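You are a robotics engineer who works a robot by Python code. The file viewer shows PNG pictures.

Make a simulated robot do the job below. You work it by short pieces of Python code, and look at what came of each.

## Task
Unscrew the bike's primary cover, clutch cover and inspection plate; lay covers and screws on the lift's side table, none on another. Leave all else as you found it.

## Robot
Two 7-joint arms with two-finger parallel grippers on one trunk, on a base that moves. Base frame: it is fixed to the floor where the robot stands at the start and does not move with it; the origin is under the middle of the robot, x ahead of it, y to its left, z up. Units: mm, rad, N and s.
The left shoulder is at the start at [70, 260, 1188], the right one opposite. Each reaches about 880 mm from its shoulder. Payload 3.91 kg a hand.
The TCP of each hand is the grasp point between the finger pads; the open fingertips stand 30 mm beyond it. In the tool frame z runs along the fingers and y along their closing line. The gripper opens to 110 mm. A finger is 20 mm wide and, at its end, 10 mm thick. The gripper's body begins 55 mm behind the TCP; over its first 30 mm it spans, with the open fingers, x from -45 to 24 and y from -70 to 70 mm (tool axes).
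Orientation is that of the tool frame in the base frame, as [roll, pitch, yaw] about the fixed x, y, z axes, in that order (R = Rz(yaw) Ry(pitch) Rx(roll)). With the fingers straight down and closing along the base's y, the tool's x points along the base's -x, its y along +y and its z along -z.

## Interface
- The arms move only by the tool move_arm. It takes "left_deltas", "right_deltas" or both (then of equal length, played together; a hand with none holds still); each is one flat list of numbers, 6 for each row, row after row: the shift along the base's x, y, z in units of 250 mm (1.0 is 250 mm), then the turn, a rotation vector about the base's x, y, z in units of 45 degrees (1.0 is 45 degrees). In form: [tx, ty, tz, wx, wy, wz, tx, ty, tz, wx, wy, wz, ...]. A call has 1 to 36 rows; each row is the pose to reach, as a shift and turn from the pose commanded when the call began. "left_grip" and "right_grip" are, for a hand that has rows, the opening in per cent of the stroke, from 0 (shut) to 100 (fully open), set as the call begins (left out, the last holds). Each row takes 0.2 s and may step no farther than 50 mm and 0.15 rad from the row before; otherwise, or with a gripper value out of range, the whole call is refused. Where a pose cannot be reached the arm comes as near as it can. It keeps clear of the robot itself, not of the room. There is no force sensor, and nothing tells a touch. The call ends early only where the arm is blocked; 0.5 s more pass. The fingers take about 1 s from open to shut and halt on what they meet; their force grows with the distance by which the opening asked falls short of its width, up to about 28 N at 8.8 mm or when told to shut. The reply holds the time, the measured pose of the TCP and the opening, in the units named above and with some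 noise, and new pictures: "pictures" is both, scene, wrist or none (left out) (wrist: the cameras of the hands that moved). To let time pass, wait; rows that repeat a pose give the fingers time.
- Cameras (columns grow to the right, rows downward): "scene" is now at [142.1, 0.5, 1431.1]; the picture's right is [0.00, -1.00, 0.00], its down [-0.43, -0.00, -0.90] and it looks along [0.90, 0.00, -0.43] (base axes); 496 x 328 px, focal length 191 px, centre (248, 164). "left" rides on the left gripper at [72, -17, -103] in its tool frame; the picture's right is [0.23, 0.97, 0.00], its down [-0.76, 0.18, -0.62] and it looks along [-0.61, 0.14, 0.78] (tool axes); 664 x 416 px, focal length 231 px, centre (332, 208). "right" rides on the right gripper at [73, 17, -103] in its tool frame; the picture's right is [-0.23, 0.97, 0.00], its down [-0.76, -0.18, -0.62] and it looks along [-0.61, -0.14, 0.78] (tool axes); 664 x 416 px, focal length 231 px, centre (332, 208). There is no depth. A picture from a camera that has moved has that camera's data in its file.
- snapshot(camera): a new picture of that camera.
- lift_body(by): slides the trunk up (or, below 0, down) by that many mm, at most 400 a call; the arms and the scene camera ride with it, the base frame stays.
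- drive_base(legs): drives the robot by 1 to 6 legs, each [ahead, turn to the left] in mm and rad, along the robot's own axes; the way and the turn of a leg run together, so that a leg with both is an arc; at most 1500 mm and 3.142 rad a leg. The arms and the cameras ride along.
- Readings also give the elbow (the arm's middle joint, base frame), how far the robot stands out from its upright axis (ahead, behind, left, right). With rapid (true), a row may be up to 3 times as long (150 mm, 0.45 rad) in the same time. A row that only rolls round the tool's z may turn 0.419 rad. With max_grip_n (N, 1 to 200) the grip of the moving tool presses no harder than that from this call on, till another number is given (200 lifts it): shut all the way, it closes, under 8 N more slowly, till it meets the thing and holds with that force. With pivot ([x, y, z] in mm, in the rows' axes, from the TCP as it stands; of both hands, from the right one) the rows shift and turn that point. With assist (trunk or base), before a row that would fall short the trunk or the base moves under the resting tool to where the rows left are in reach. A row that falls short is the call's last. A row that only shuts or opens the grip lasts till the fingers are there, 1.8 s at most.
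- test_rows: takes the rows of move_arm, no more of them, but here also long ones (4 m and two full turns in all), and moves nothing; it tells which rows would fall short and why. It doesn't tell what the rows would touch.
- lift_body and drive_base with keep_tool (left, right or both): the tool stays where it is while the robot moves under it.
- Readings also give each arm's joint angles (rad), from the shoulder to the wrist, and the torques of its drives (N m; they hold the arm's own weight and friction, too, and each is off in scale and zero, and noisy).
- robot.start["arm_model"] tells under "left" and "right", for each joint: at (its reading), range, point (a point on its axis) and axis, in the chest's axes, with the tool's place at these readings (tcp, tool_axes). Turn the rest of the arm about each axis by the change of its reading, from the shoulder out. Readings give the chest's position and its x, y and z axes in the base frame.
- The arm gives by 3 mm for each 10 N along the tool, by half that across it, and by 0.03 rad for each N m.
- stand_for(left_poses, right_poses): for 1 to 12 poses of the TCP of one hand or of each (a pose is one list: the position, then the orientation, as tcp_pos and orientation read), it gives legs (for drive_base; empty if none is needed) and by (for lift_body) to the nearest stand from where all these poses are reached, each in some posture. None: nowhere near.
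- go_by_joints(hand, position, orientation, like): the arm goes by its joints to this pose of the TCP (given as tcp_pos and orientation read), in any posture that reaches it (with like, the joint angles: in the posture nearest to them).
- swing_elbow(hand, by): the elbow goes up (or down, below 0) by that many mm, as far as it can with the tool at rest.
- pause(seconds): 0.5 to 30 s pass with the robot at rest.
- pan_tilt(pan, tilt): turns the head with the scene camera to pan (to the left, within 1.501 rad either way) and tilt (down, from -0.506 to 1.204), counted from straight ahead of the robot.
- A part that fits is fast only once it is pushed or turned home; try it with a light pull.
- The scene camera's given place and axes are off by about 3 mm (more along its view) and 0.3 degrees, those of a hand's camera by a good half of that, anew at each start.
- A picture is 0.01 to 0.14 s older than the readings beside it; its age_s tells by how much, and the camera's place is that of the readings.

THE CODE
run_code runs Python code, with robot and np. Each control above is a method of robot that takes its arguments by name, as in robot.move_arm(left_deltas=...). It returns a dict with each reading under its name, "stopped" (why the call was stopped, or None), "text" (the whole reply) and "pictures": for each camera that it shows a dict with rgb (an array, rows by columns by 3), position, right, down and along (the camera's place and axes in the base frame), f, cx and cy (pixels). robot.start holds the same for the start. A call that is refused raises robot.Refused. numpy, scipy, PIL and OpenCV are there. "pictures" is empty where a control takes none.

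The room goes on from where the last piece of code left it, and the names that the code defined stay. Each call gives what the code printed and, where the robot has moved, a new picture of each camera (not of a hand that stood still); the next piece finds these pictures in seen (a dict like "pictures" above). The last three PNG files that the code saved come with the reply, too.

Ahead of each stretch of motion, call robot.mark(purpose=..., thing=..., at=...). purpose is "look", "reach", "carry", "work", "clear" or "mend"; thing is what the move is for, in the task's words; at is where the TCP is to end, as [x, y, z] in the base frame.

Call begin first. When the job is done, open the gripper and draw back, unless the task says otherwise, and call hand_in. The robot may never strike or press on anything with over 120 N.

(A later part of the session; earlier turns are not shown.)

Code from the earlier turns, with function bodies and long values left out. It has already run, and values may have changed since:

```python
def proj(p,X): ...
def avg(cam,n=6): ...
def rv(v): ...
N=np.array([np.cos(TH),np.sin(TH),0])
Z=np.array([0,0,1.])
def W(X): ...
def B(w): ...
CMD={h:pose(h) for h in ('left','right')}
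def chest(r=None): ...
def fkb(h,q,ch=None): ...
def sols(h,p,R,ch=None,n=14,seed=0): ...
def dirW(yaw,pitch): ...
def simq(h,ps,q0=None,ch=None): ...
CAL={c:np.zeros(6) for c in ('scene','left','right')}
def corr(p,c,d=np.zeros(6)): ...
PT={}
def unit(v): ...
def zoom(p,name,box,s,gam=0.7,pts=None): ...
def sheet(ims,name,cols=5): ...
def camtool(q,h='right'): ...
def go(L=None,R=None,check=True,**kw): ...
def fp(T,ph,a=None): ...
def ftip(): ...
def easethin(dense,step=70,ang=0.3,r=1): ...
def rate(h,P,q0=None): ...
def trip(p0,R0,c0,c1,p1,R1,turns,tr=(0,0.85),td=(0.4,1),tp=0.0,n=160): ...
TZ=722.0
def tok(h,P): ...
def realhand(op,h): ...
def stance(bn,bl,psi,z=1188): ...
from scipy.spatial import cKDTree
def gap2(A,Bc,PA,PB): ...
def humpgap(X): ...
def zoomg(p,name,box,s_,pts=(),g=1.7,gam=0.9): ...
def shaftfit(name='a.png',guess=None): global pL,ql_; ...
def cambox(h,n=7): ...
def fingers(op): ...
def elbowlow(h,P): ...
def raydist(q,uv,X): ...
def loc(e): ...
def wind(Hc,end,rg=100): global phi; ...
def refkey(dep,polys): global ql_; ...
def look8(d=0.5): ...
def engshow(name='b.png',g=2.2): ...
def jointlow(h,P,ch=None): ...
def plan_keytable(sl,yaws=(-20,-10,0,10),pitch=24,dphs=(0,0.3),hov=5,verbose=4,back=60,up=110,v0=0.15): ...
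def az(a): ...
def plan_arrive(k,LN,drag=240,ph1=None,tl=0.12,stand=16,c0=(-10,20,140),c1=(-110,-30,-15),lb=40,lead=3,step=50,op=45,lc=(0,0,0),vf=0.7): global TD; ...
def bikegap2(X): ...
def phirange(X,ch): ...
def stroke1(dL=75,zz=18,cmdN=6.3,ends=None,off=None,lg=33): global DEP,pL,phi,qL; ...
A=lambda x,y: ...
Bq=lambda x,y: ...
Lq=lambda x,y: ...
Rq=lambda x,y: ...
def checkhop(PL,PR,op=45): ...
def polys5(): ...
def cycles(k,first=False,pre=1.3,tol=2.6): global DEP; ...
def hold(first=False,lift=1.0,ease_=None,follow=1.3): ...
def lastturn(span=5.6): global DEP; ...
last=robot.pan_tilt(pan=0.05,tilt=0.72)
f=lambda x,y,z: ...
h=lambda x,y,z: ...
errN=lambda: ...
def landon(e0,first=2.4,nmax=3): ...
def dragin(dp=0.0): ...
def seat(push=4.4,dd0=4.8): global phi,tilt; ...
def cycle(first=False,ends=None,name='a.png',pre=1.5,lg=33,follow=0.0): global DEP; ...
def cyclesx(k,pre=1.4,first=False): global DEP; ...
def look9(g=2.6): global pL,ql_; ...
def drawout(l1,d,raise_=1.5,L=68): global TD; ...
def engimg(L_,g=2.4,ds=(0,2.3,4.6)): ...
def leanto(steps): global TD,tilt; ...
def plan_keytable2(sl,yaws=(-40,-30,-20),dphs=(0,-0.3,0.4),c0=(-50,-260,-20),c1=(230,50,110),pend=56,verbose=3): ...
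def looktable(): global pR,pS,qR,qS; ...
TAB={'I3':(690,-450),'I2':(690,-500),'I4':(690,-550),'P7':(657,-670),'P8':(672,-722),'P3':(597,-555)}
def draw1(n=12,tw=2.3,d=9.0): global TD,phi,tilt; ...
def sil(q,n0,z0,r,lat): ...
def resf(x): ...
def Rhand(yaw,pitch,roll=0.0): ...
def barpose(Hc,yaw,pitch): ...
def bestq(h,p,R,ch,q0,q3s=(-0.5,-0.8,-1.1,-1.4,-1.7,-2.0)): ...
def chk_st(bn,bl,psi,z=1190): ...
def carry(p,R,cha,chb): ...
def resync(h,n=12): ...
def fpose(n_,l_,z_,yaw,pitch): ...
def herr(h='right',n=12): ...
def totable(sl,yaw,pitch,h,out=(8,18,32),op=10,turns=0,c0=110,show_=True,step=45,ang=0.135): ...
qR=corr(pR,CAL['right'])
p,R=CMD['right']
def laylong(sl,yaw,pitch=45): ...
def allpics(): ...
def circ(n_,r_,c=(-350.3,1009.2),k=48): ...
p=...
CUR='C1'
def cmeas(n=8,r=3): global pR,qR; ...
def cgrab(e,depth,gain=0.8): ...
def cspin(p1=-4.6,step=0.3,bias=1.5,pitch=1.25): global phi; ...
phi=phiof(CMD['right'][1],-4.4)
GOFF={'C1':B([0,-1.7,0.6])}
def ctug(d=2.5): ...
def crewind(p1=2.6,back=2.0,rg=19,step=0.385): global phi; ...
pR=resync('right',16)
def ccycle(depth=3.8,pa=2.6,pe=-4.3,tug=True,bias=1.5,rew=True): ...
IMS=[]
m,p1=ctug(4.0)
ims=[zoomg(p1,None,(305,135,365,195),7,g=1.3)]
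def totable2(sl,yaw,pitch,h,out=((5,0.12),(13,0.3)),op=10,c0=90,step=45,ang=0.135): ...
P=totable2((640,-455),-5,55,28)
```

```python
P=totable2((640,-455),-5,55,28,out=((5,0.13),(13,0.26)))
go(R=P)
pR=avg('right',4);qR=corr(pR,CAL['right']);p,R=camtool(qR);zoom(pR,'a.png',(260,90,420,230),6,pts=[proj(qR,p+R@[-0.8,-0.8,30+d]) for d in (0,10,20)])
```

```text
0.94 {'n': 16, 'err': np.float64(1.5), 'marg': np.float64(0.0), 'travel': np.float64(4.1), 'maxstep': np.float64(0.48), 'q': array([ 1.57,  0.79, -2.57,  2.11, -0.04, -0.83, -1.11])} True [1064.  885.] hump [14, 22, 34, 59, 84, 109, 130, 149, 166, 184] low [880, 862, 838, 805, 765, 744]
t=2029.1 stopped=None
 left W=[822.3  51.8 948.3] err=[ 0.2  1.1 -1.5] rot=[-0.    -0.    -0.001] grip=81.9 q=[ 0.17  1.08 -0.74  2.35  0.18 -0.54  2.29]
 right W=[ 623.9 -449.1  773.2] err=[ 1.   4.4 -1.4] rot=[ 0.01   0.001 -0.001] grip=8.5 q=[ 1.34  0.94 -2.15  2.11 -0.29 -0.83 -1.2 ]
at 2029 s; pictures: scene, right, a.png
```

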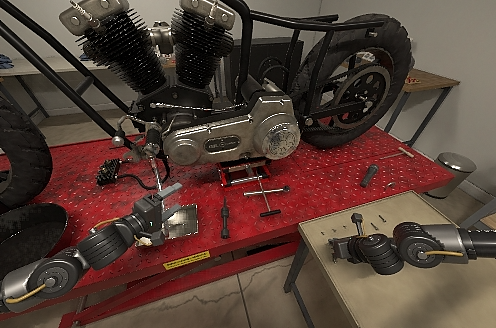

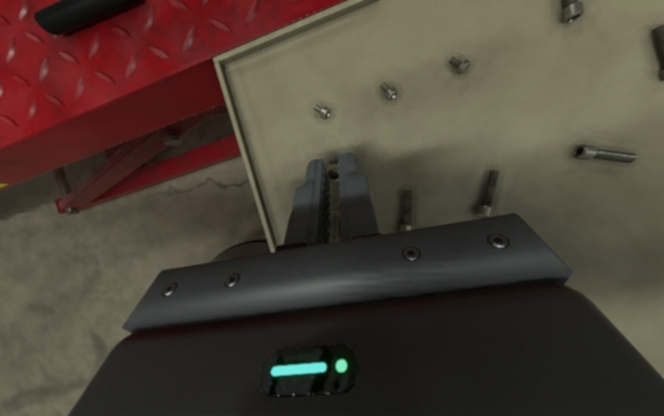

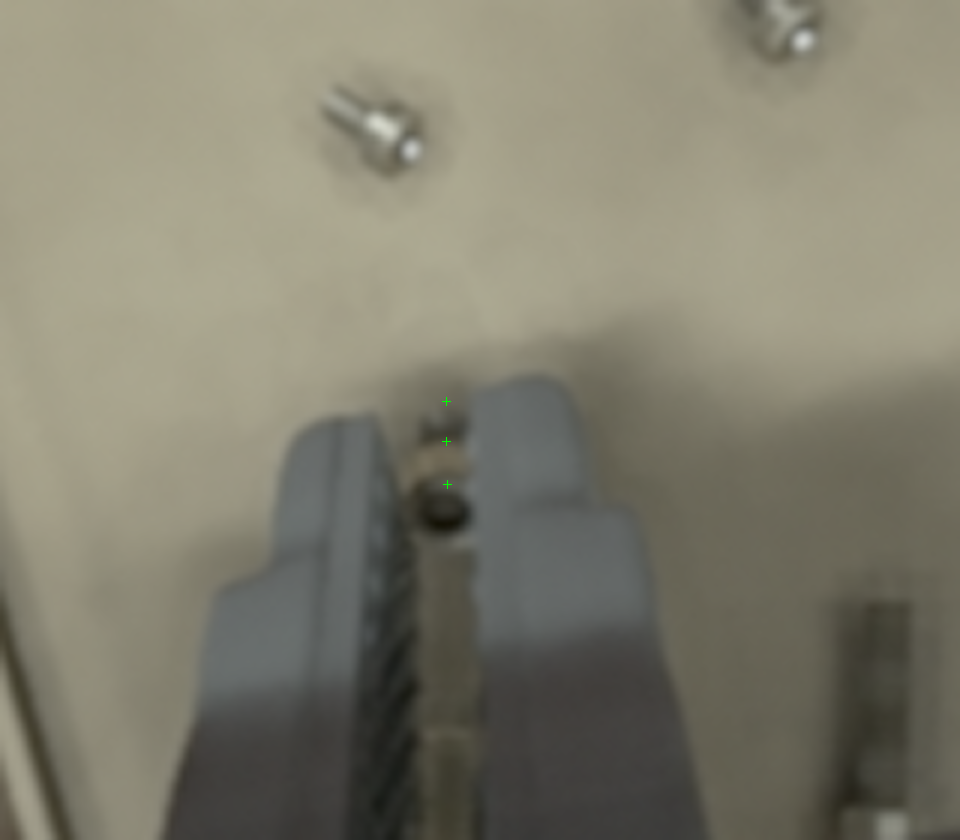

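```python
def layshort(sl,yaw,pitch=55):
    d=dirW(yaw,0);P=[fpose(sl[0]-b*d[0],sl[1]-b*d[1],TZ+h,yaw,pitch) for b,h in ((0,19),(0,13),(2,10),(4,7.5),(4.5,6.3))]
    go(R=P,quiet=True);e,p_=herr();print(e.round(1),last['right_gripper_width'],last['right_joint torques']);im=zoomg(p_,None,(300,130,370,200),6,g=1.1)
    robot.mark(purpose='clear',thing='screw '+CUR,at=[float(x) for x in CMD['right'][0]+80*Z])
    go(R=[CMD['right']],rg=18,quiet=True);TAB[CUR]=sl;return [im,zoomg(avg('right',3),None,(300,130,370,200),6,g=1.1)]
def toscrew(ph=2.3,stand=10,op=20):
    p0,R0=CMD['right'];p1,R1=fp(PT[CUR]-stand*N,ph);HR=realhand(op,'right')
    D,roll=trip(p0,R0,p0+B([-10,0,150]),p1-B([90,10,0]),p1,R1,1,tr=(0.2,1),td=(0.1,0.7),n=80);P=easethin(D,60,0.33)
    lo=[int(W(p+HR@R.T)[:,2].min()) for p,R in P];hg=[int(humpgap(W(p+HR@R.T)).min()) for p,R in P];ok=tok('right',P)
    print(round(roll,2),rate('right',P),ok,jointlow('right',P),lo,hg[-8:]);assert ok and min(lo[1:])>750 and min(hg)>3
    return P
ims=layshort((640,-455),-5)
CUR='C2';PT['C2']=B([920.4,-408.9,975.6]);GOFF['C2']=np.zeros(3)
P=toscrew(2.3);robot.mark(purpose='reach',thing='clutch cover screw C2',at=[float(x) for x in PT[CUR]-27*N])
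go(R=P,rapid=True);phi=2.3
e,dx,im=cmeas();print('fingers-head',W(e).round(1),'head-model',W(dx).round(1));sheet(ims+[im],'a.png',3)
```

```text
[-0.   0.5  3.7] 8.6 [9.63, 1.74, 2.45, 1.11, 0.85, -0.17, 0.23]
5.4 {'n': 20, 'err': np.float64(0.0), 'marg': np.float64(0.0), 'travel': np.float64(5.9), 'maxstep': np.float64(0.35), 'q': array([ 0.63,  0.52, -0.87,  1.72,  0.23, -0.47,  3.  ])} True [927. 892.] [751, 805, 817, 830, 843, 857, 870, 869, 869, 857, 853, 860, 870, 888, 904, 905, 911, 910, 912, 914] [107, 91, 74, 58, 43, 29, 15, 9]
t=2035.7 stopped=None
 left W=[822.3  51.8 948.7] err=[ 0.2  1.1 -1.1] rot=[-0.001  0.001 -0.001] grip=81.9 q=[ 0.17  1.08 -0.74  2.35  0.19 -0.54  2.29]
 right W=[ 882.4 -405.4  972.9] err=[ 2.   3.5 -2.7] rot=[0.014 0.002 0.   ] grip=19.5 q=[ 0.63  0.51 -0.87  1.72  0.24 -0.47  3.01]
fingers-head [-9.5  2.9 -1. ] head-model [ 0.  -1.6 -0.8]
at 2036 s; pictures: scene, right, a.png
```

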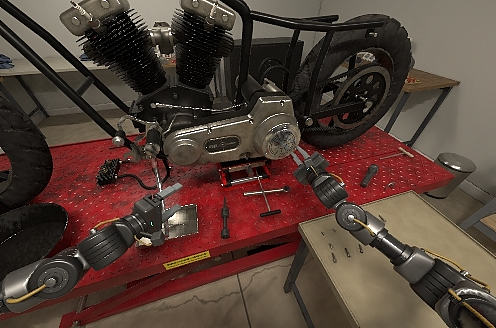

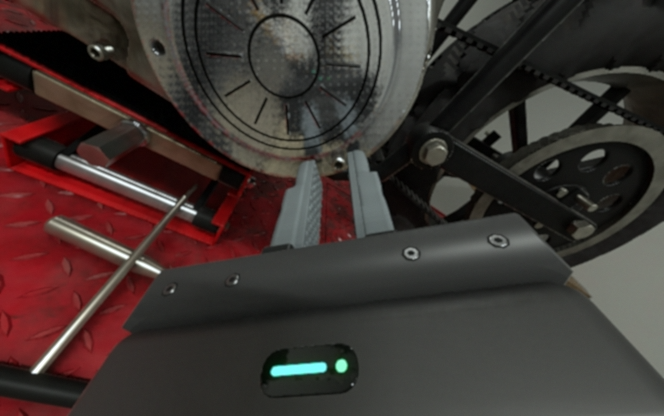

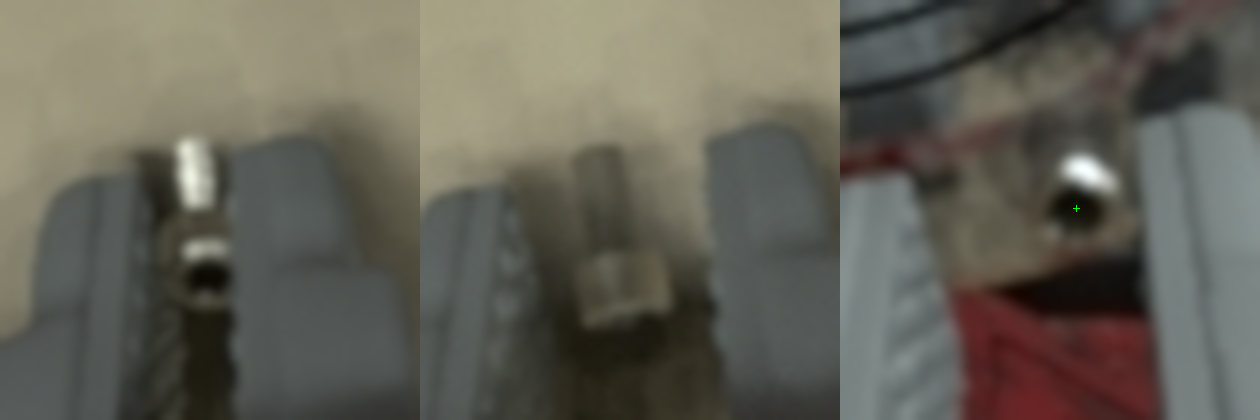

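```python
IMS=[]
robot.mark(purpose='work',thing='clutch cover screw C2',at=[float(x) for x in PT[CUR]-27*N])
r=ccycle(depth=2.5,pa=2.3,pe=-4.4,tug=False,rew=False)
r=ccycle(depth=3.5,pa=2.3,pe=-4.4,tug=False)
r=ccycle(depth=4.0,pa=2.3,pe=-4.4,tug=True)
sheet(IMS,'a.png',4)
```

```text
fingers-head [-9.5  2.9 -1. ] head-model [ 0.  -1.6 -0.8] grip 8.1
 spun: turns 1.90 grip 8.2 err [ 0.  -0.7  1.4] q [1.454, 0.527, -2.288, 1.632, 0.888, -0.724, -3.011] el z 1133
fingers-head [-2.1 -0.6 -0.2] head-model [-0.  -0.5  0.6] grip 8.4
 spun: turns 2.96 grip 8.1 err [0.1 2.  0.6] q [1.461, 0.531, -2.29, 1.641, 0.888, -0.728, -3.011] el z 1131
fingers-head [-1.8  0.9  0. ] head-model [-0.  -0.6 -0.4] grip 8.8
 spun: turns 4.03 grip 8.7 err [1.4 0.9 0.8] q [1.452, 0.531, -2.286, 1.632, 0.888, -0.723, -3.005] el z 1133
 tug (array([-0.22, -0.41]), 0.06, 0.99) grip 8.7
at 2067 s; pictures: scene, right, a.png
```

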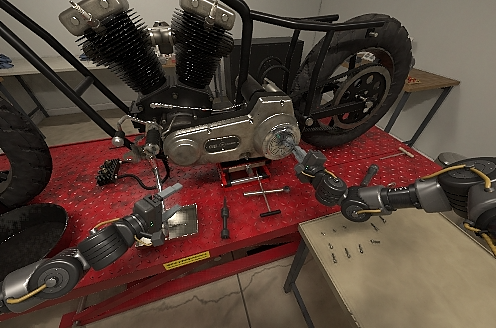

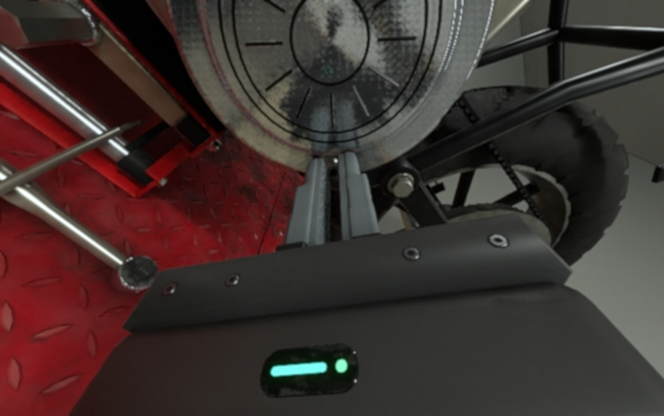

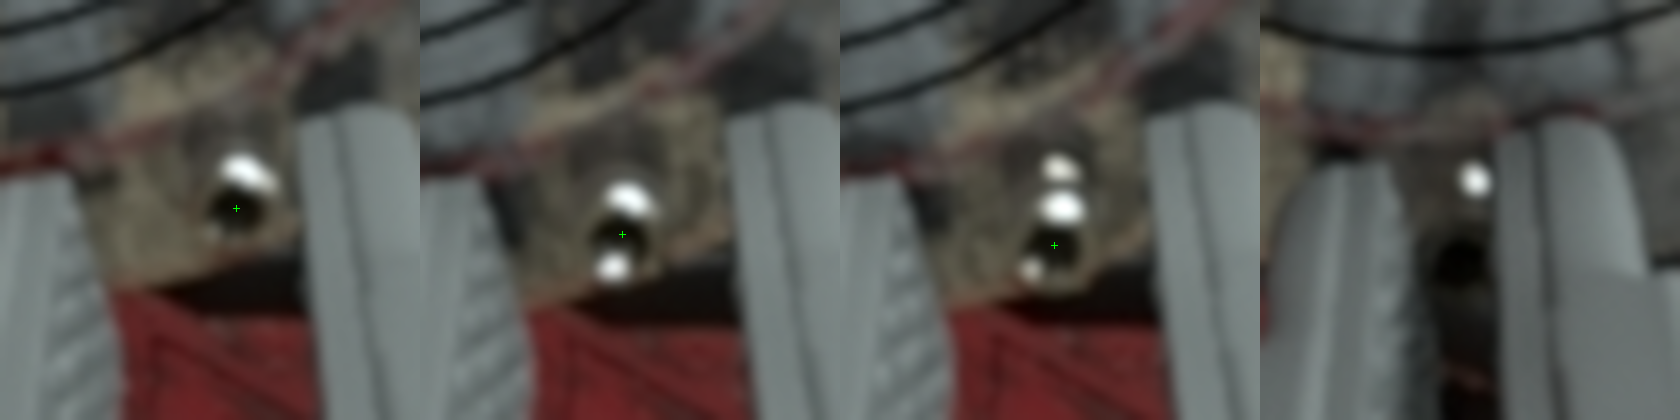

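```python
IMS=[]
def ccycle2(**kw):
    ccycle(tug=False,**kw);m,p1=ctug();IMS.append(zoomg(p1,None,(305,135,365,195),7,g=1.1));return abs(m[1])>0.5 or np.linalg.norm(m[0])>0.8
for i in range(2):
    if ccycle2(depth=4.2,pa=2.3,pe=-4.35): break
sheet(IMS,'a.png',4)
```

```text
fingers-head [-2.  -0.8 -0.6] head-model [-0.  -0.2 -1. ] grip 8.4
 spun: turns 5.09 grip 8.5 err [0.  1.3 1.3] q [1.4, 0.557, -2.192, 1.641, 0.85, -0.696, -3.011] el z 1120
 tug (array([ 0.38, -0.19]), -0.02, 0.99) grip 8.5
fingers-head [-2.9  1.2  0.3] head-model [-0.  -0.3 -1.4] grip 8.9
 spun: turns 6.15 grip 8.9 err [-1.2  2.4  2.2] q [1.403, 0.56, -2.196, 1.646, 0.855, -0.696, -3.012] el z 1120
 tug (array([ 0.13, -0.64]), 0.7, 0.98) grip 8.9
at 2094 s; pictures: scene, right, a.png
```

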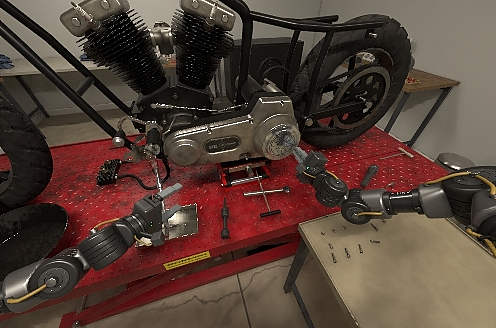

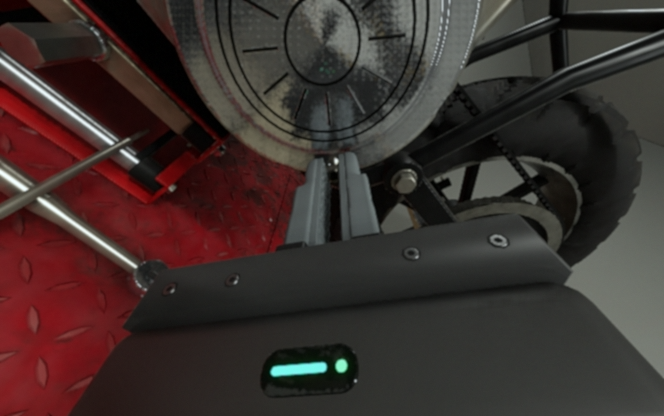

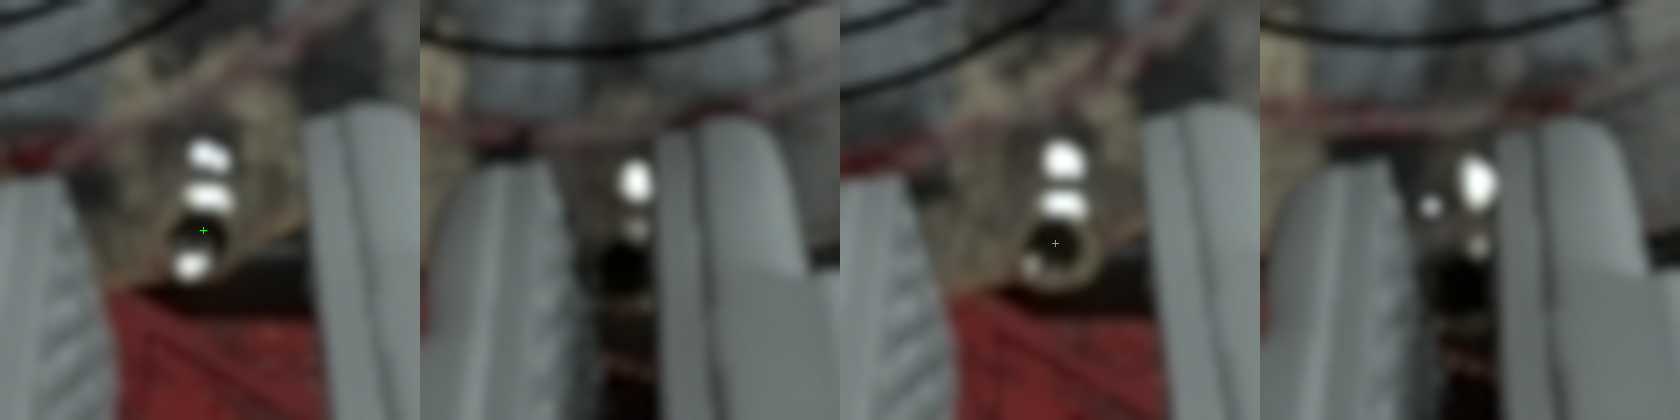

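```python
m,p1=ctug(4.0);ims=[zoomg(p1,None,(305,135,365,195),7,g=1.3)]
if m[1]>0.9 or abs(m[0][1])>2.0:
    robot.mark(purpose='carry',thing='clutch cover screw C2',at=[float(x) for x in B([625,-515,750])])
    P=totable2((645,-520),-5,47,26,out=((5,0.13),(13,0.26)));go(R=P);ims.append(zoomg(avg('right',5),None,(305,135,365,195),7,g=1.3))
sheet(ims,'a.png',2)
```

```text
tug (array([-0.23, -2.41]), 0.87, 0.93) grip 8.9
0.99 {'n': 16, 'err': np.float64(0.0), 'marg': np.float64(0.07), 'travel': np.float64(2.7), 'maxstep': np.float64(0.21), 'q': array([ 1.45,  1.01, -2.47,  2.  ,  0.22, -0.67, -1.49])} True [1098.  869.] hump [13, 21, 31, 54, 77, 100, 123, 144, 164, 185] low [881, 864, 836, 801, 762, 741]
t=2098.2 stopped=None
 left W=[822.9  51.5 948.3] err=[ 0.7  0.8 -1.5] rot=[-0. -0.  0.] grip=81.9 q=[ 0.16  1.08 -0.74  2.35  0.19 -0.54  2.29]
 right W=[ 626.  -515.1  770.1] err=[1.4 3.1 0.2] rot=[ 0.011  0.001 -0.005] grip=8.9 q=[ 1.23  1.09 -2.12  2.    0.06 -0.66 -1.55]
at 2098 s; pictures: scene, right, a.png
```

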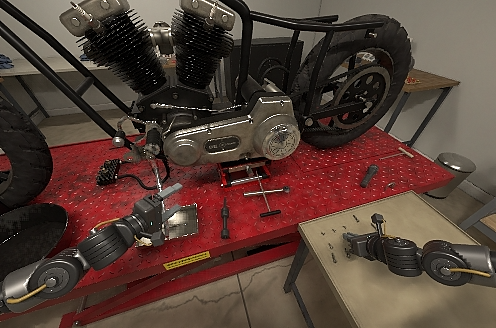

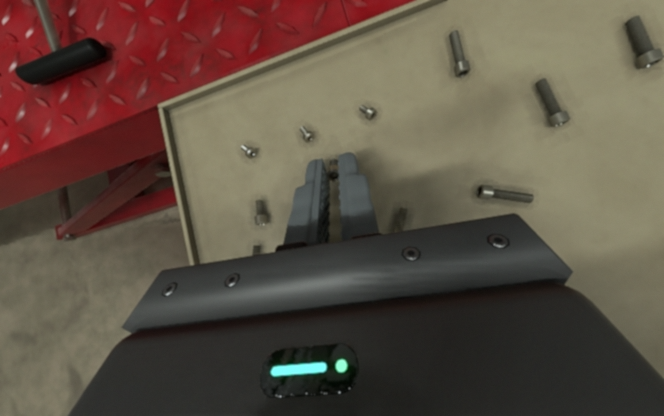

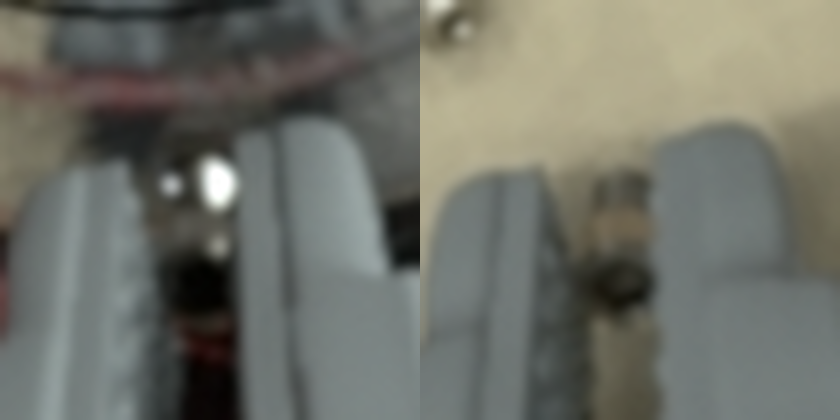

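```python
def layshort(sl,yaw,pitch=47):
    d=dirW(yaw,0);P=[fpose(sl[0]-b*d[0],sl[1]-b*d[1],TZ+h,yaw,pitch) for b,h in ((0,18),(0,12),(2,9),(3,7))]
    go(R=P,quiet=True);e,p_=herr();print(e.round(1),last['right_gripper_width'],last['right_joint torques']);im=zoomg(p_,None,(300,130,370,200),6,g=1.1)
    robot.mark(purpose='clear',thing='screw '+CUR,at=[float(x) for x in CMD['right'][0]+80*Z])
    go(R=[CMD['right']],rg=18,quiet=True);TAB[CUR]=sl;return [im,zoomg(avg('right',3),None,(300,130,370,200),6,g=1.1)]
ims=layshort((645,-520),-5)
CUR='C3';PT['C3']=B([920.0,-349.6,1075.9]);GOFF['C3']=np.zeros(3)
P=toscrew(2.3);robot.mark(purpose='reach',thing='clutch cover screw C3',at=[float(x) for x in PT[CUR]-27*N])
go(R=P,rapid=True);phi=2.3
e,dx,im=cmeas();print('fingers-head',W(e).round(1),'head-model',W(dx).round(1));sheet(ims+[im],'a.png',3)
```

```text
[0.7 0.1 1.4] 8.9 [8.33, 3.45, 2.48, 2.11, 1.01, 0.08, 0.23]
5.4 {'n': 20, 'err': np.float64(0.0), 'marg': np.float64(0.0), 'travel': np.float64(5.9), 'maxstep': np.float64(0.35), 'q': array([ 0.79,  0.45, -0.91,  1.91,  0.22, -0.8 ,  3.  ])} True [958. 878.] [750, 806, 829, 847, 866, 886, 901, 909, 918, 913, 917, 931, 947, 970, 992, 998, 1007, 1009, 1012, 1015] [110, 93, 75, 59, 43, 29, 16, 10]
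t=2105.2 stopped=None
 left W=[822.2  51.2 948.1] err=[ 0.1  0.5 -1.7] rot=[-0. -0.  0.] grip=81.9 q=[ 0.16  1.08 -0.74  2.35  0.19 -0.54  2.29]
 right W=[ 879.4 -345.8 1073.5] err=[-0.6  3.8 -2.4] rot=[0.012 0.008 0.002] grip=19.5 q=[ 0.79  0.45 -0.9   1.91  0.21 -0.81  3.01]
fingers-head [-10.9   3.6  -1.8] head-model [ 0.  -1.3 -0.7]
at 2105 s; pictures: scene, right, a.png
```

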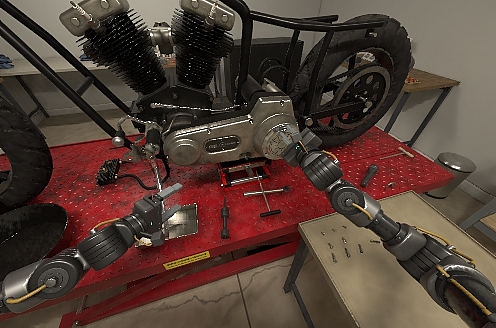

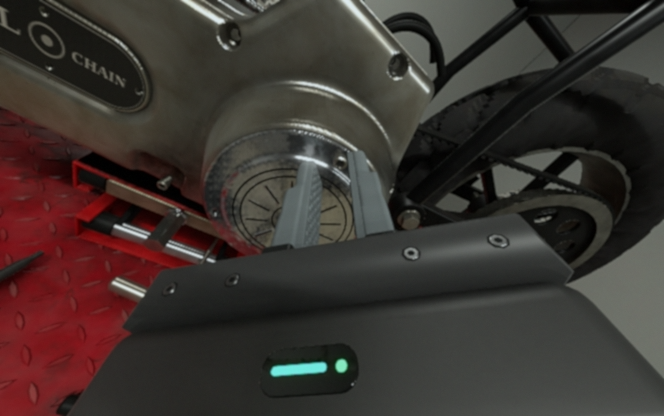

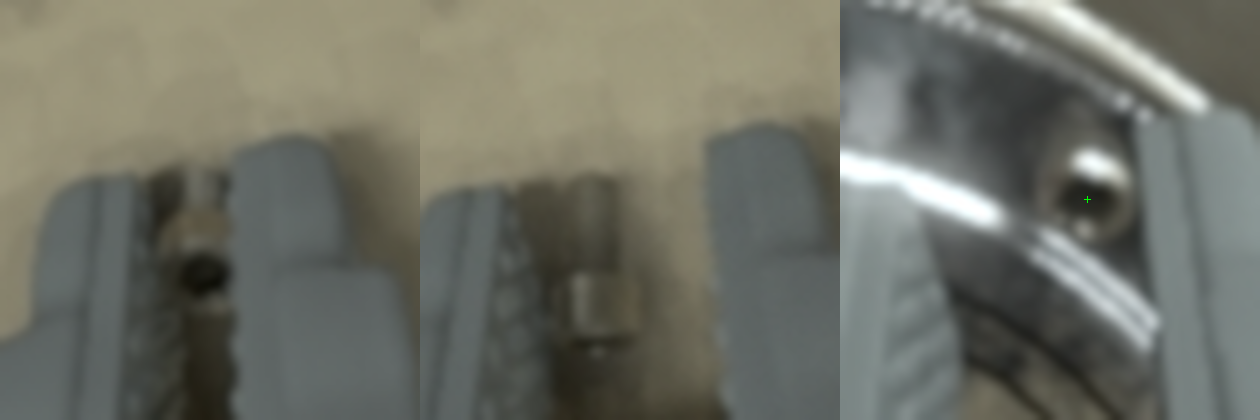

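```python
IMS=[];pD0=avg('scene',6)
robot.mark(purpose='work',thing='clutch cover screw C3',at=[float(x) for x in PT[CUR]-27*N])
r=ccycle(depth=2.5,pa=2.3,pe=-4.4,tug=False,rew=False)
r=ccycle(depth=3.5,pa=2.3,pe=-4.4,tug=False)
r=ccycle(depth=4.0,pa=2.3,pe=-4.4,tug=False)
sheet(IMS,'a.png',4);pR=avg('right',6);zoom(pR,'b.png',(180,60,480,270),5)
```

```text
fingers-head [-10.9   3.6  -1.8] head-model [ 0.  -1.3 -0.7] grip 8.2
 spun: turns 1.87 grip 8.2 err [-0.3  2.5  1.5] q [1.703, 0.466, -2.292, 1.848, 0.731, -0.97, -2.901] el z 1216
fingers-head [-2.5  1.2  0.7] head-model [-0.  -1.7 -0.6] grip 8.7
 spun: turns 2.93 grip 8.6 err [-0.2  3.8  2.3] q [1.74, 0.447, -2.346, 1.848, 0.744, -0.981, -2.861] el z 1226
fingers-head [-1.3  0.4 -1.9] head-model [-0.  -0.8  0. ] grip 8.4
 spun: turns 4.00 grip 8.4 err [ 1.4  2.7 -0.2] q [1.747, 0.447, -2.36, 1.855, 0.745, -0.976, -2.855] el z 1232
at 2136 s; pictures: scene, right, a.png, b.png
```

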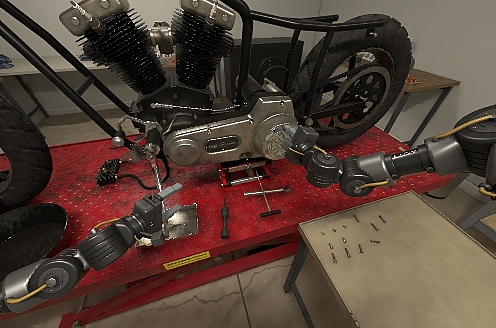

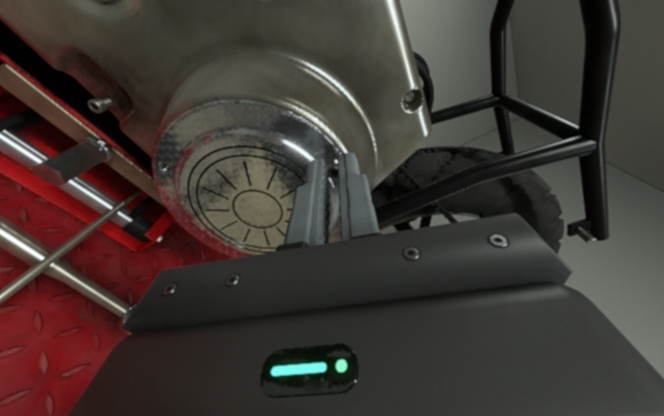

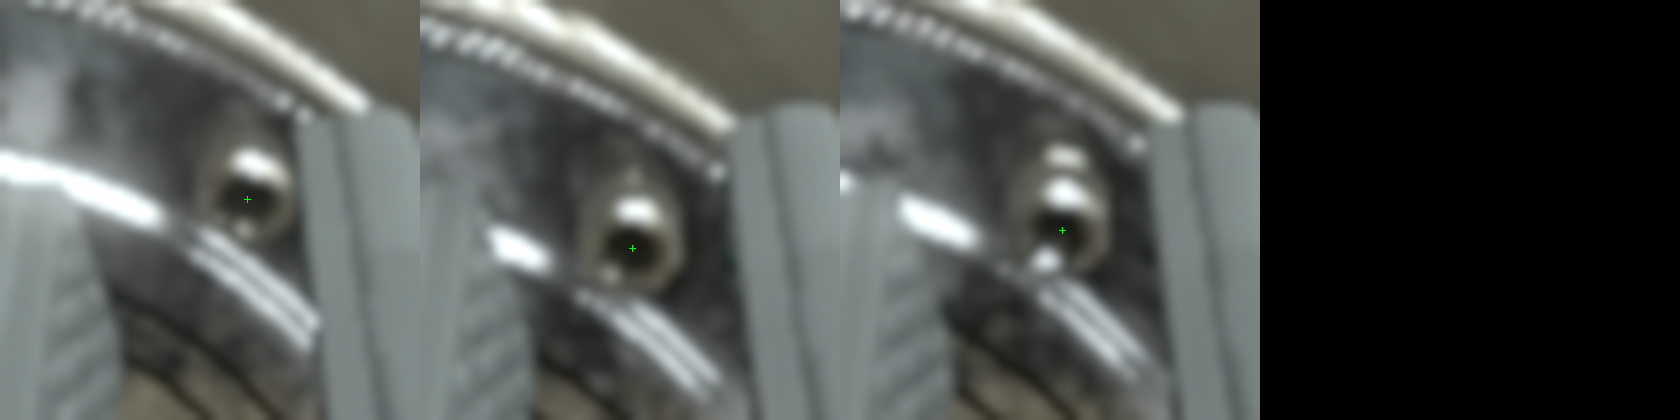

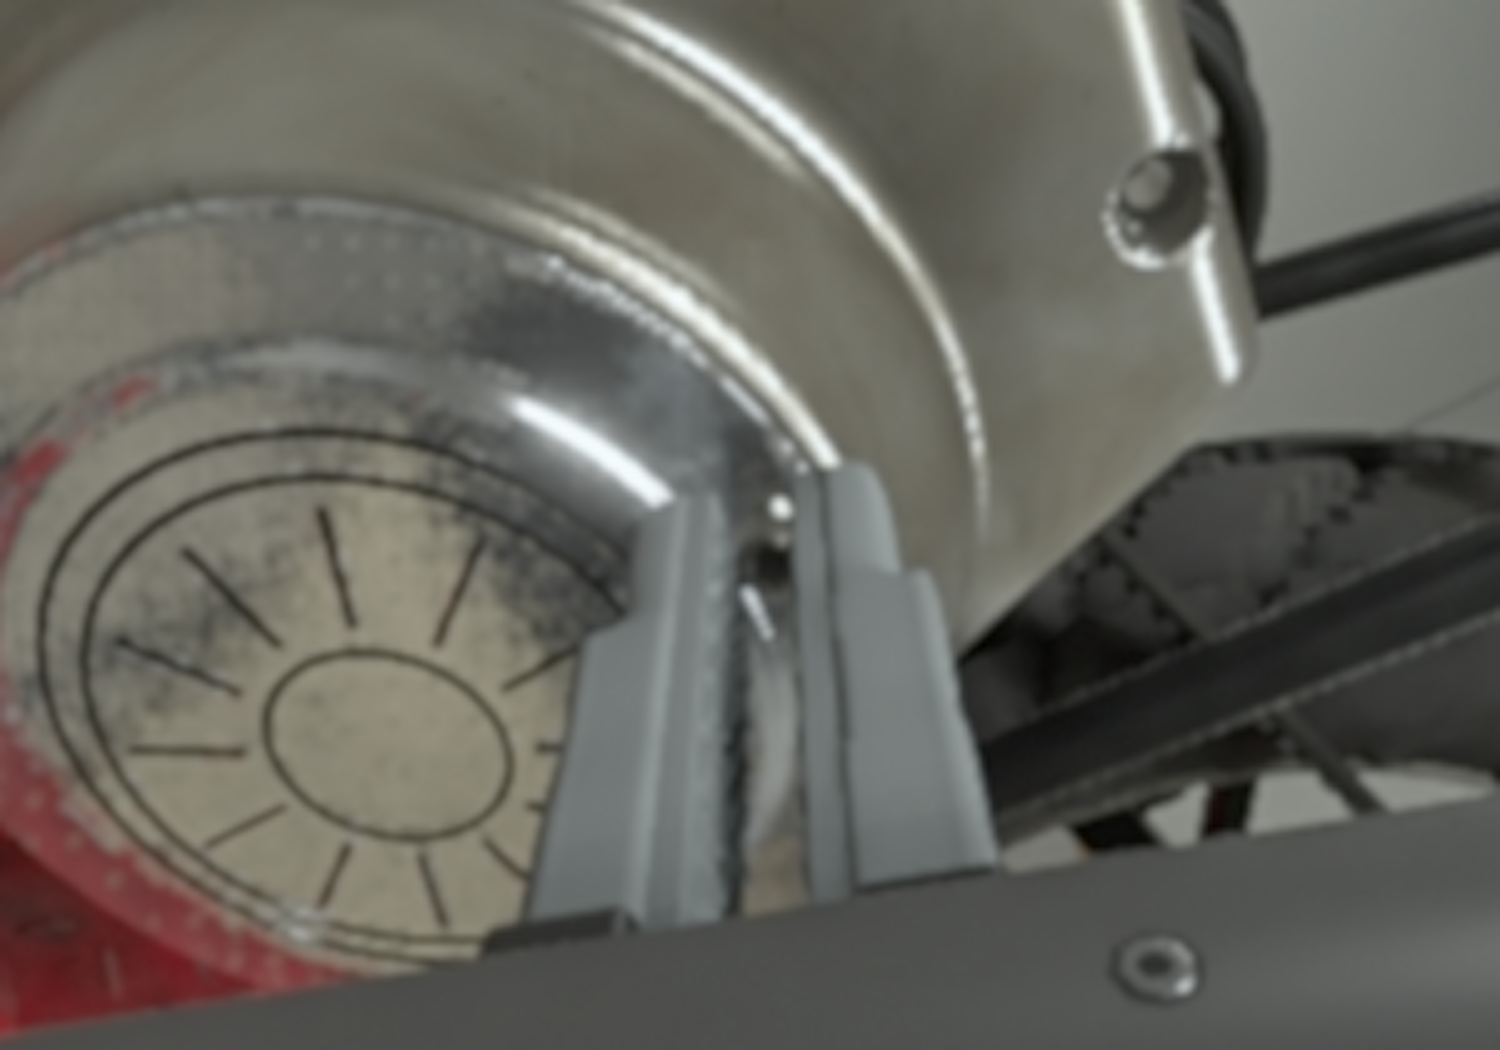

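```python
def Ltool(yaw,pitch,roll):
    z=B(dirW(yaw,pitch));x=unit(Z-z*(z@Z));return np.stack([x,np.cross(z,x),z],1)@rv(Z*np.radians(roll))
HRr=np.vstack([realhand(22,'right'),fingers(22)]);env=np.array([[np.hypot(x,y),n0+z-30] for x,y,z in HRr for n0 in (919,910)]);envT=cKDTree(env)
def spin_gap(Xw):
    r_=np.hypot(Xw[:,1]+349.6,Xw[:,2]-1075.9);d=envT.query(np.c_[r_,Xw[:,0]])[0]
    inside=np.array([np.any((env[:,0]>a)&(abs(env[:,1]-b)<6)) for a,b in zip(r_,Xw[:,0])]);return np.where(inside,-d,d).min()
HL0=np.vstack([realhand(0,'left'),fingers(0)]);HLb=realhand(0,'left');HLb=HLb[HLb[:,2]<0]
res=[]
for yaw in (-30,-40,-50,-60):
  for pitch in (-25,-10,5):
    for roll in range(0,360,45):
        R=Ltool(yaw,pitch,roll);o=[]
        for T in ([920,-295,995],[918,-335,985]):
            p=B(T)-30*R[:,2];o.append((spin_gap(W(p+HL0@R.T)),bikegap2(W(p+HLb@R.T)).min()))
        o=np.min(o,0)
        if o[0]>15 and o[1]>8: res.append((yaw,pitch,roll,o.round()))
ch0=chest()
for yaw,pitch,roll,o in res:
    R=Ltool(yaw,pitch,roll);p=B([918,-335,985])-30*R[:,2];t=[]
    for psi in (-0.35,0.0):
        s=sols('left',p,R,stance(283,-24,psi,1191),n=4);t.append('%.2f %s'%(s[0][0],s[0][1].round(1)) if s else 'no')
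    print(yaw,pitch,roll,o,t)
```

```text
-30 -25 0 [17. 22.] ['0.20 [ 0.9 -0.2 -1.7  0.9  1.3 -0.3 -2.4]', 'no']
-30 -25 180 [18. 22.] ['0.17 [ 0.6 -0.2 -1.   1.1  0.8  0.2  0.3]', 'no']
-30 -25 225 [20. 21.] ['0.21 [ 0.7 -0.2 -1.2  1.   1.   0.1 -0.4]', 'no']
-40 -25 0 [21. 16.] ['0.31 [ 0.7 -0.1 -1.1  1.1  0.8  0.1 -2.7]', 'no']
-40 -25 90 [21. 19.] ['0.16 [ 0.5 -0.2 -0.6  1.2  0.3  0.3  1.6]', 'no']
-40 -25 135 [18. 14.] ['0.24 [ 0.5 -0.2 -0.8  1.2  0.5  0.2  1. ]', 'no']
-40 -25 180 [21. 16.] ['0.30 [ 0.6 -0.1 -1.   1.2  0.7  0.2  0.4]', 'no']
-40 -25 225 [33. 15.] ['0.33 [ 0.7 -0.1 -1.2  1.1  0.9  0.1 -0.3]', 'no']
-40 -25 270 [21. 19.] ['0.35 [ 0.8 -0.1 -1.4  1.1  1.  -0.  -0.9]', 'no']
-40 -25 315 [18. 14.] ['0.36 [ 0.8 -0.  -1.5  1.   1.1 -0.1 -1.6]', 'no']
-50 -25 0 [27.  9.] ['0.41 [ 0.7  0.  -1.1  1.2  0.6  0.2 -2.6]', 'no']
-50 -25 45 [23.  8.] ['0.16 [ 0.4 -0.2 -0.4  1.2 -0.1  0.3  2.3]', 'no']
-50 -25 90 [32. 15.] ['0.26 [ 0.5 -0.1 -0.6  1.2  0.1  0.3  1.7]', 'no']
-50 -25 135 [27. 10.] ['0.34 [ 0.6 -0.1 -0.8  1.2  0.3  0.2  1.1]', 'no']
-50 -25 180 [27.  9.] ['0.39 [ 0.6 -0.  -1.   1.2  0.5  0.2  0.5]', 'no']
-50 -25 225 [42.  8.] ['0.43 [ 0.7  0.  -1.2  1.2  0.7  0.1 -0.2]', 'no']
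-50 -25 270 [37. 15.] ['0.44 [ 0.8  0.  -1.4  1.1  0.8  0.  -0.8]', 'no']
-50 -25 315 [27. 10.] ['0.45 [ 0.9  0.  -1.6  1.1  1.  -0.1 -1.5]', 'no']
-50 -10 225 [26. 10.] ['0.55 [ 0.8  0.1 -1.3  1.4  0.6 -0.3 -0.1]', '0.11 [ 0.9 -0.3 -1.4  0.9  0.5 -0.1  0.1]']
-50 -10 270 [21. 19.] ['0.57 [ 0.9  0.2 -1.5  1.4  0.7 -0.4 -0.8]', '0.11 [ 1.  -0.3 -1.7  0.9  0.6 -0.2 -0.5]']
-60 -25 90 [44. 10.] ['0.33 [ 0.5 -0.1 -0.6  1.2 -0.   0.3  1.8]', 'no']
-60 -25 270 [51. 10.] ['0.51 [ 0.8  0.1 -1.4  1.1  0.7  0.2 -0.7]', 'no']
-60 -10 90 [20. 14.] ['0.44 [ 0.6  0.  -0.7  1.4 -0.  -0.1  2. ]', '0.02 [ 0.7 -0.4 -0.7  0.9 -0.3  0.1  1.8]']
-60 -10 270 [35. 14.] ['0.64 [ 0.9  0.2 -1.5  1.4  0.5 -0.2 -0.7]', '0.15 [ 1.  -0.3 -1.6  0.9  0.5  0.1 -0.4]']
-60 5 270 [25. 11.] ['0.71 [ 1.1  0.3 -1.5  1.5  0.3 -0.5 -0.4]', '0.22 [ 1.2 -0.2 -1.7  1.1  0.2 -0.2 -0.2]']
at 2136 s; pictures: none, as the robot has not moved
```

```python
crewind(2.3)
RLp=Ltool(-58,-16,90)
def ledge(n_,l_,z_): return B([n_,l_,z_])-RLp@np.array([-10,0,30.]),RLp      # inner edge of the closed fingertips
pl,Rl=CMD['left'];p1,R1=ledge(920,-281,1004)
D,roll=trip(pl,Rl,pl+B([0,-90,10]),p1-B([35,-50,10]),p1,R1,0,tr=(0,0.8),td=(0,0.8),n=80);PL=easethin(D,45,0.135)
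HLo=realhand(40,'left')
print(round(roll,2),rate('left',PL),tok('left',PL),[int(bikegap2(W(p+HL0@R.T)).min()) for p,R in PL],gap2(HL0,realhand(22,'right'),PL,[CMD['right']]),round(spin_gap(W(p1+HL0@R1.T))))
S=simq('left',PL);print([W(np.array(fkb('left',s[0])[2]))[[3,5]].round().astype(int).tolist() for s in S[::3]])
```

```text
-0.15 {'n': 9, 'err': np.float64(0.0), 'marg': np.float64(0.16), 'travel': np.float64(1.5), 'maxstep': np.float64(0.14), 'q': array([ 0.59,  0.2 , -0.87,  1.57,  0.2 , -0.07,  2.09])} True [96, 96, 103, 109, 101, 90, 50, 14, 3] [311, 271, 231, 191, 154, 119, 90, 78, 68] 51
[[[608, 465, 980], [698, 168, 992]], [[625, 348, 895], [725, 62, 960]], [[650, 226, 876], [774, -52, 934]]]
at 2141 s; pictures: scene, right
```

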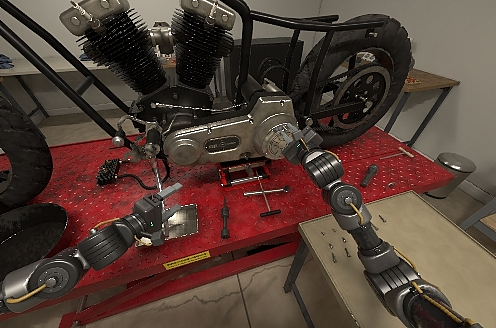

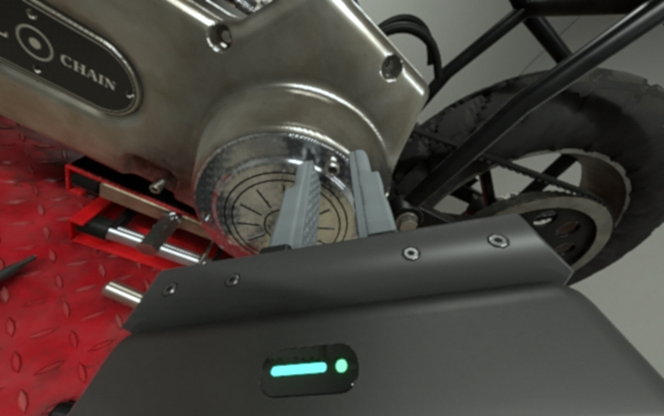

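```python
robot.mark(purpose='reach',thing='clutch cover',at=[float(x) for x in ledge(928,-281,1004)[0]])
go(L=PL,lg=0)
e,pL=herr('left');print(e.round(1));qL=corr(pL,CAL['left'])
zoom(pL,'a.png',(200,20,480,220),5,pts=list(proj(qL,circ(927.5,75,k=24)))+list(proj(qL,circ(927.5,62,k=24))))
pR0=avg('right',6);pL0=pL
```

```text
t=2143.5 stopped=None
 left W=[ 898.  -261.1  995.6] err=[ 1.7  0.7 -0.1] rot=[-0.001 -0.003  0.003] grip=0.0 q=[ 0.59  0.2  -0.86  1.55  0.2  -0.06  2.09]
 right W=[ 885.2 -350.8 1075.5] err=[ 1.2  3.5 -3.1] rot=[0.01  0.004 0.006] grip=21.5 q=[ 0.6   0.23 -0.52  1.9  -0.04 -0.78  2.8 ]
[ 2.5 -0.5  1.6]
at 2144 s; pictures: scene, left, a.png
```

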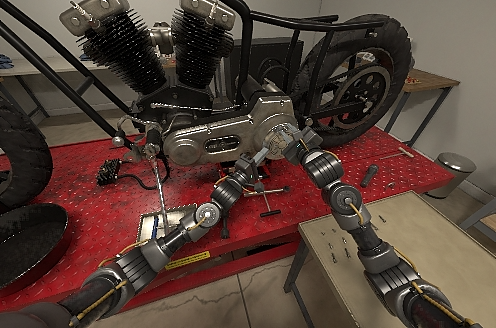

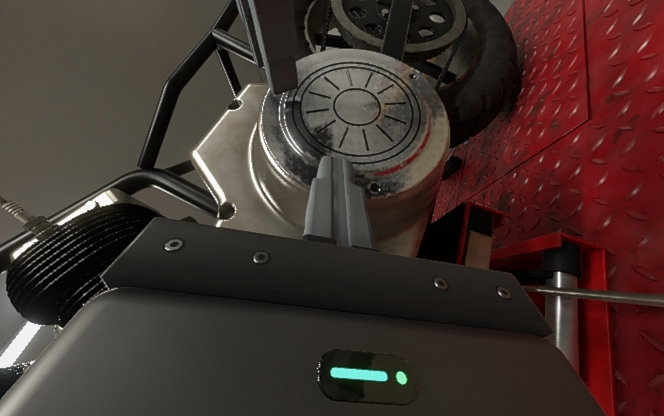

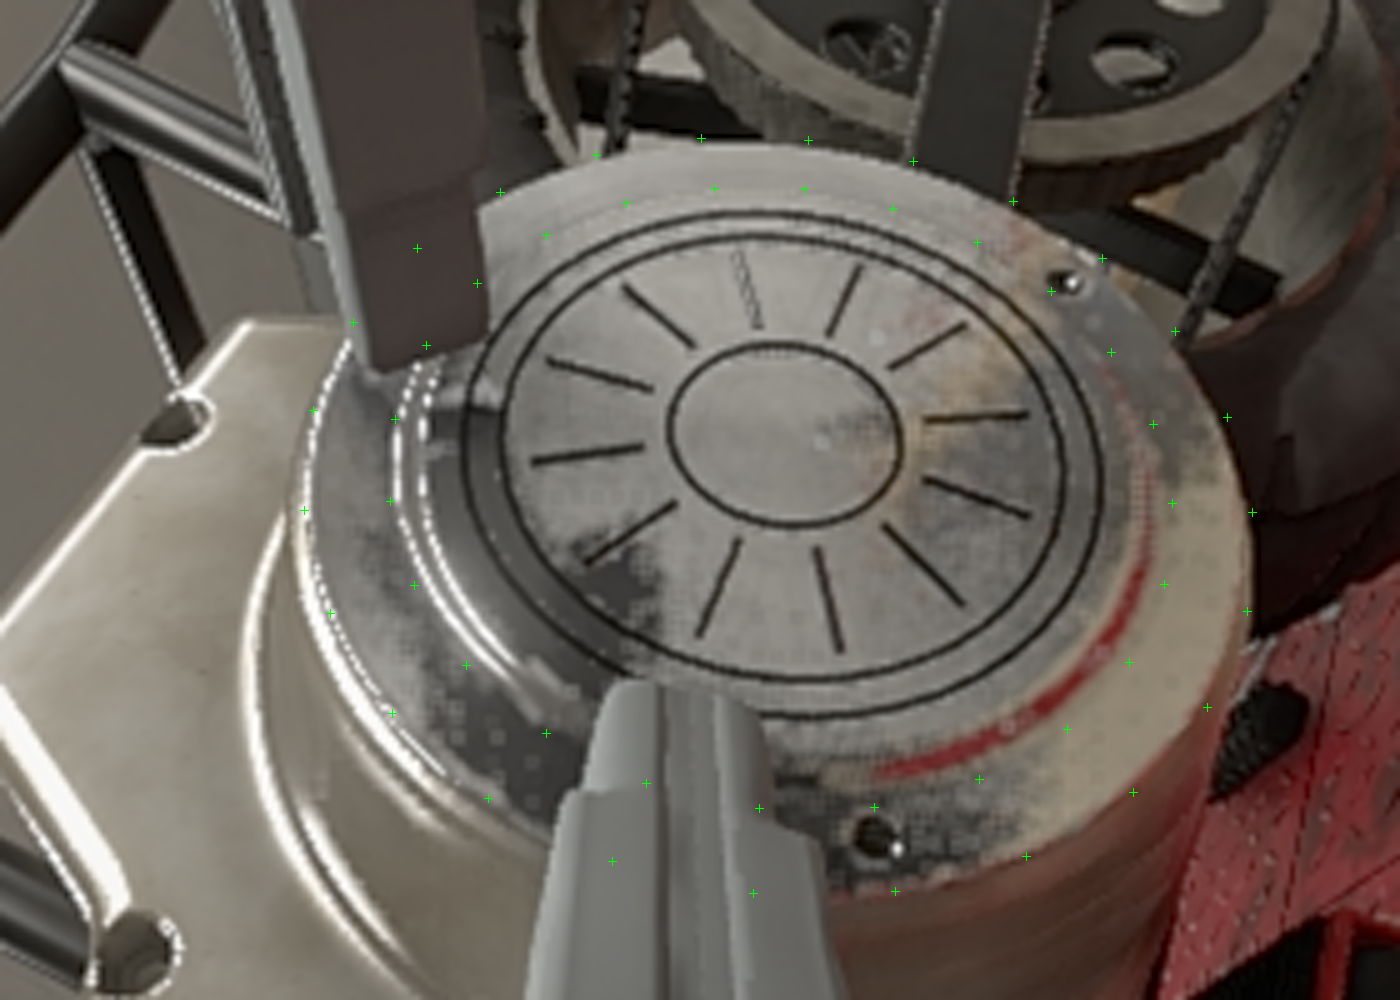

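```python
robot.mark(purpose='work',thing='clutch cover',at=[float(x) for x in ledge(926,-300,1004)[0]])
go(L=[ledge(923,-282,1004),ledge(925.5,-284,1004),ledge(926.3,-287,1004)],quiet=True)
e,pL=herr('left');print(e.round(1),last['left_joint torques']);ims=[zoomg(pL,None,(240,40,460,220),3,g=1.0)]
go(L=[ledge(926.3,-291,1003.5),ledge(926.3,-295,1002.5)],quiet=True)
e,pL=herr('left');print(e.round(1),last['left_joint torques']);ims.append(zoomg(pL,None,(240,40,460,220),3,g=1.0));sheet(ims,'a.png',2)
pR=avg('right',6);sheet([zoomg(p_,None,(180,110,380,270),4,g=1.1) for p_ in (pR0,pR)],'b.png',2)
```

```text
[-0.2  0.1  0.5] [19.12, -2.68, 6.15, 5.49, 1.09, 0.61, 0.03]
[-0.2  1.3  2.1] [19.02, -3.83, 5.54, 5.98, 0.67, 0.48, 0.05]
at 2145 s; pictures: scene, left, a.png, b.png
```

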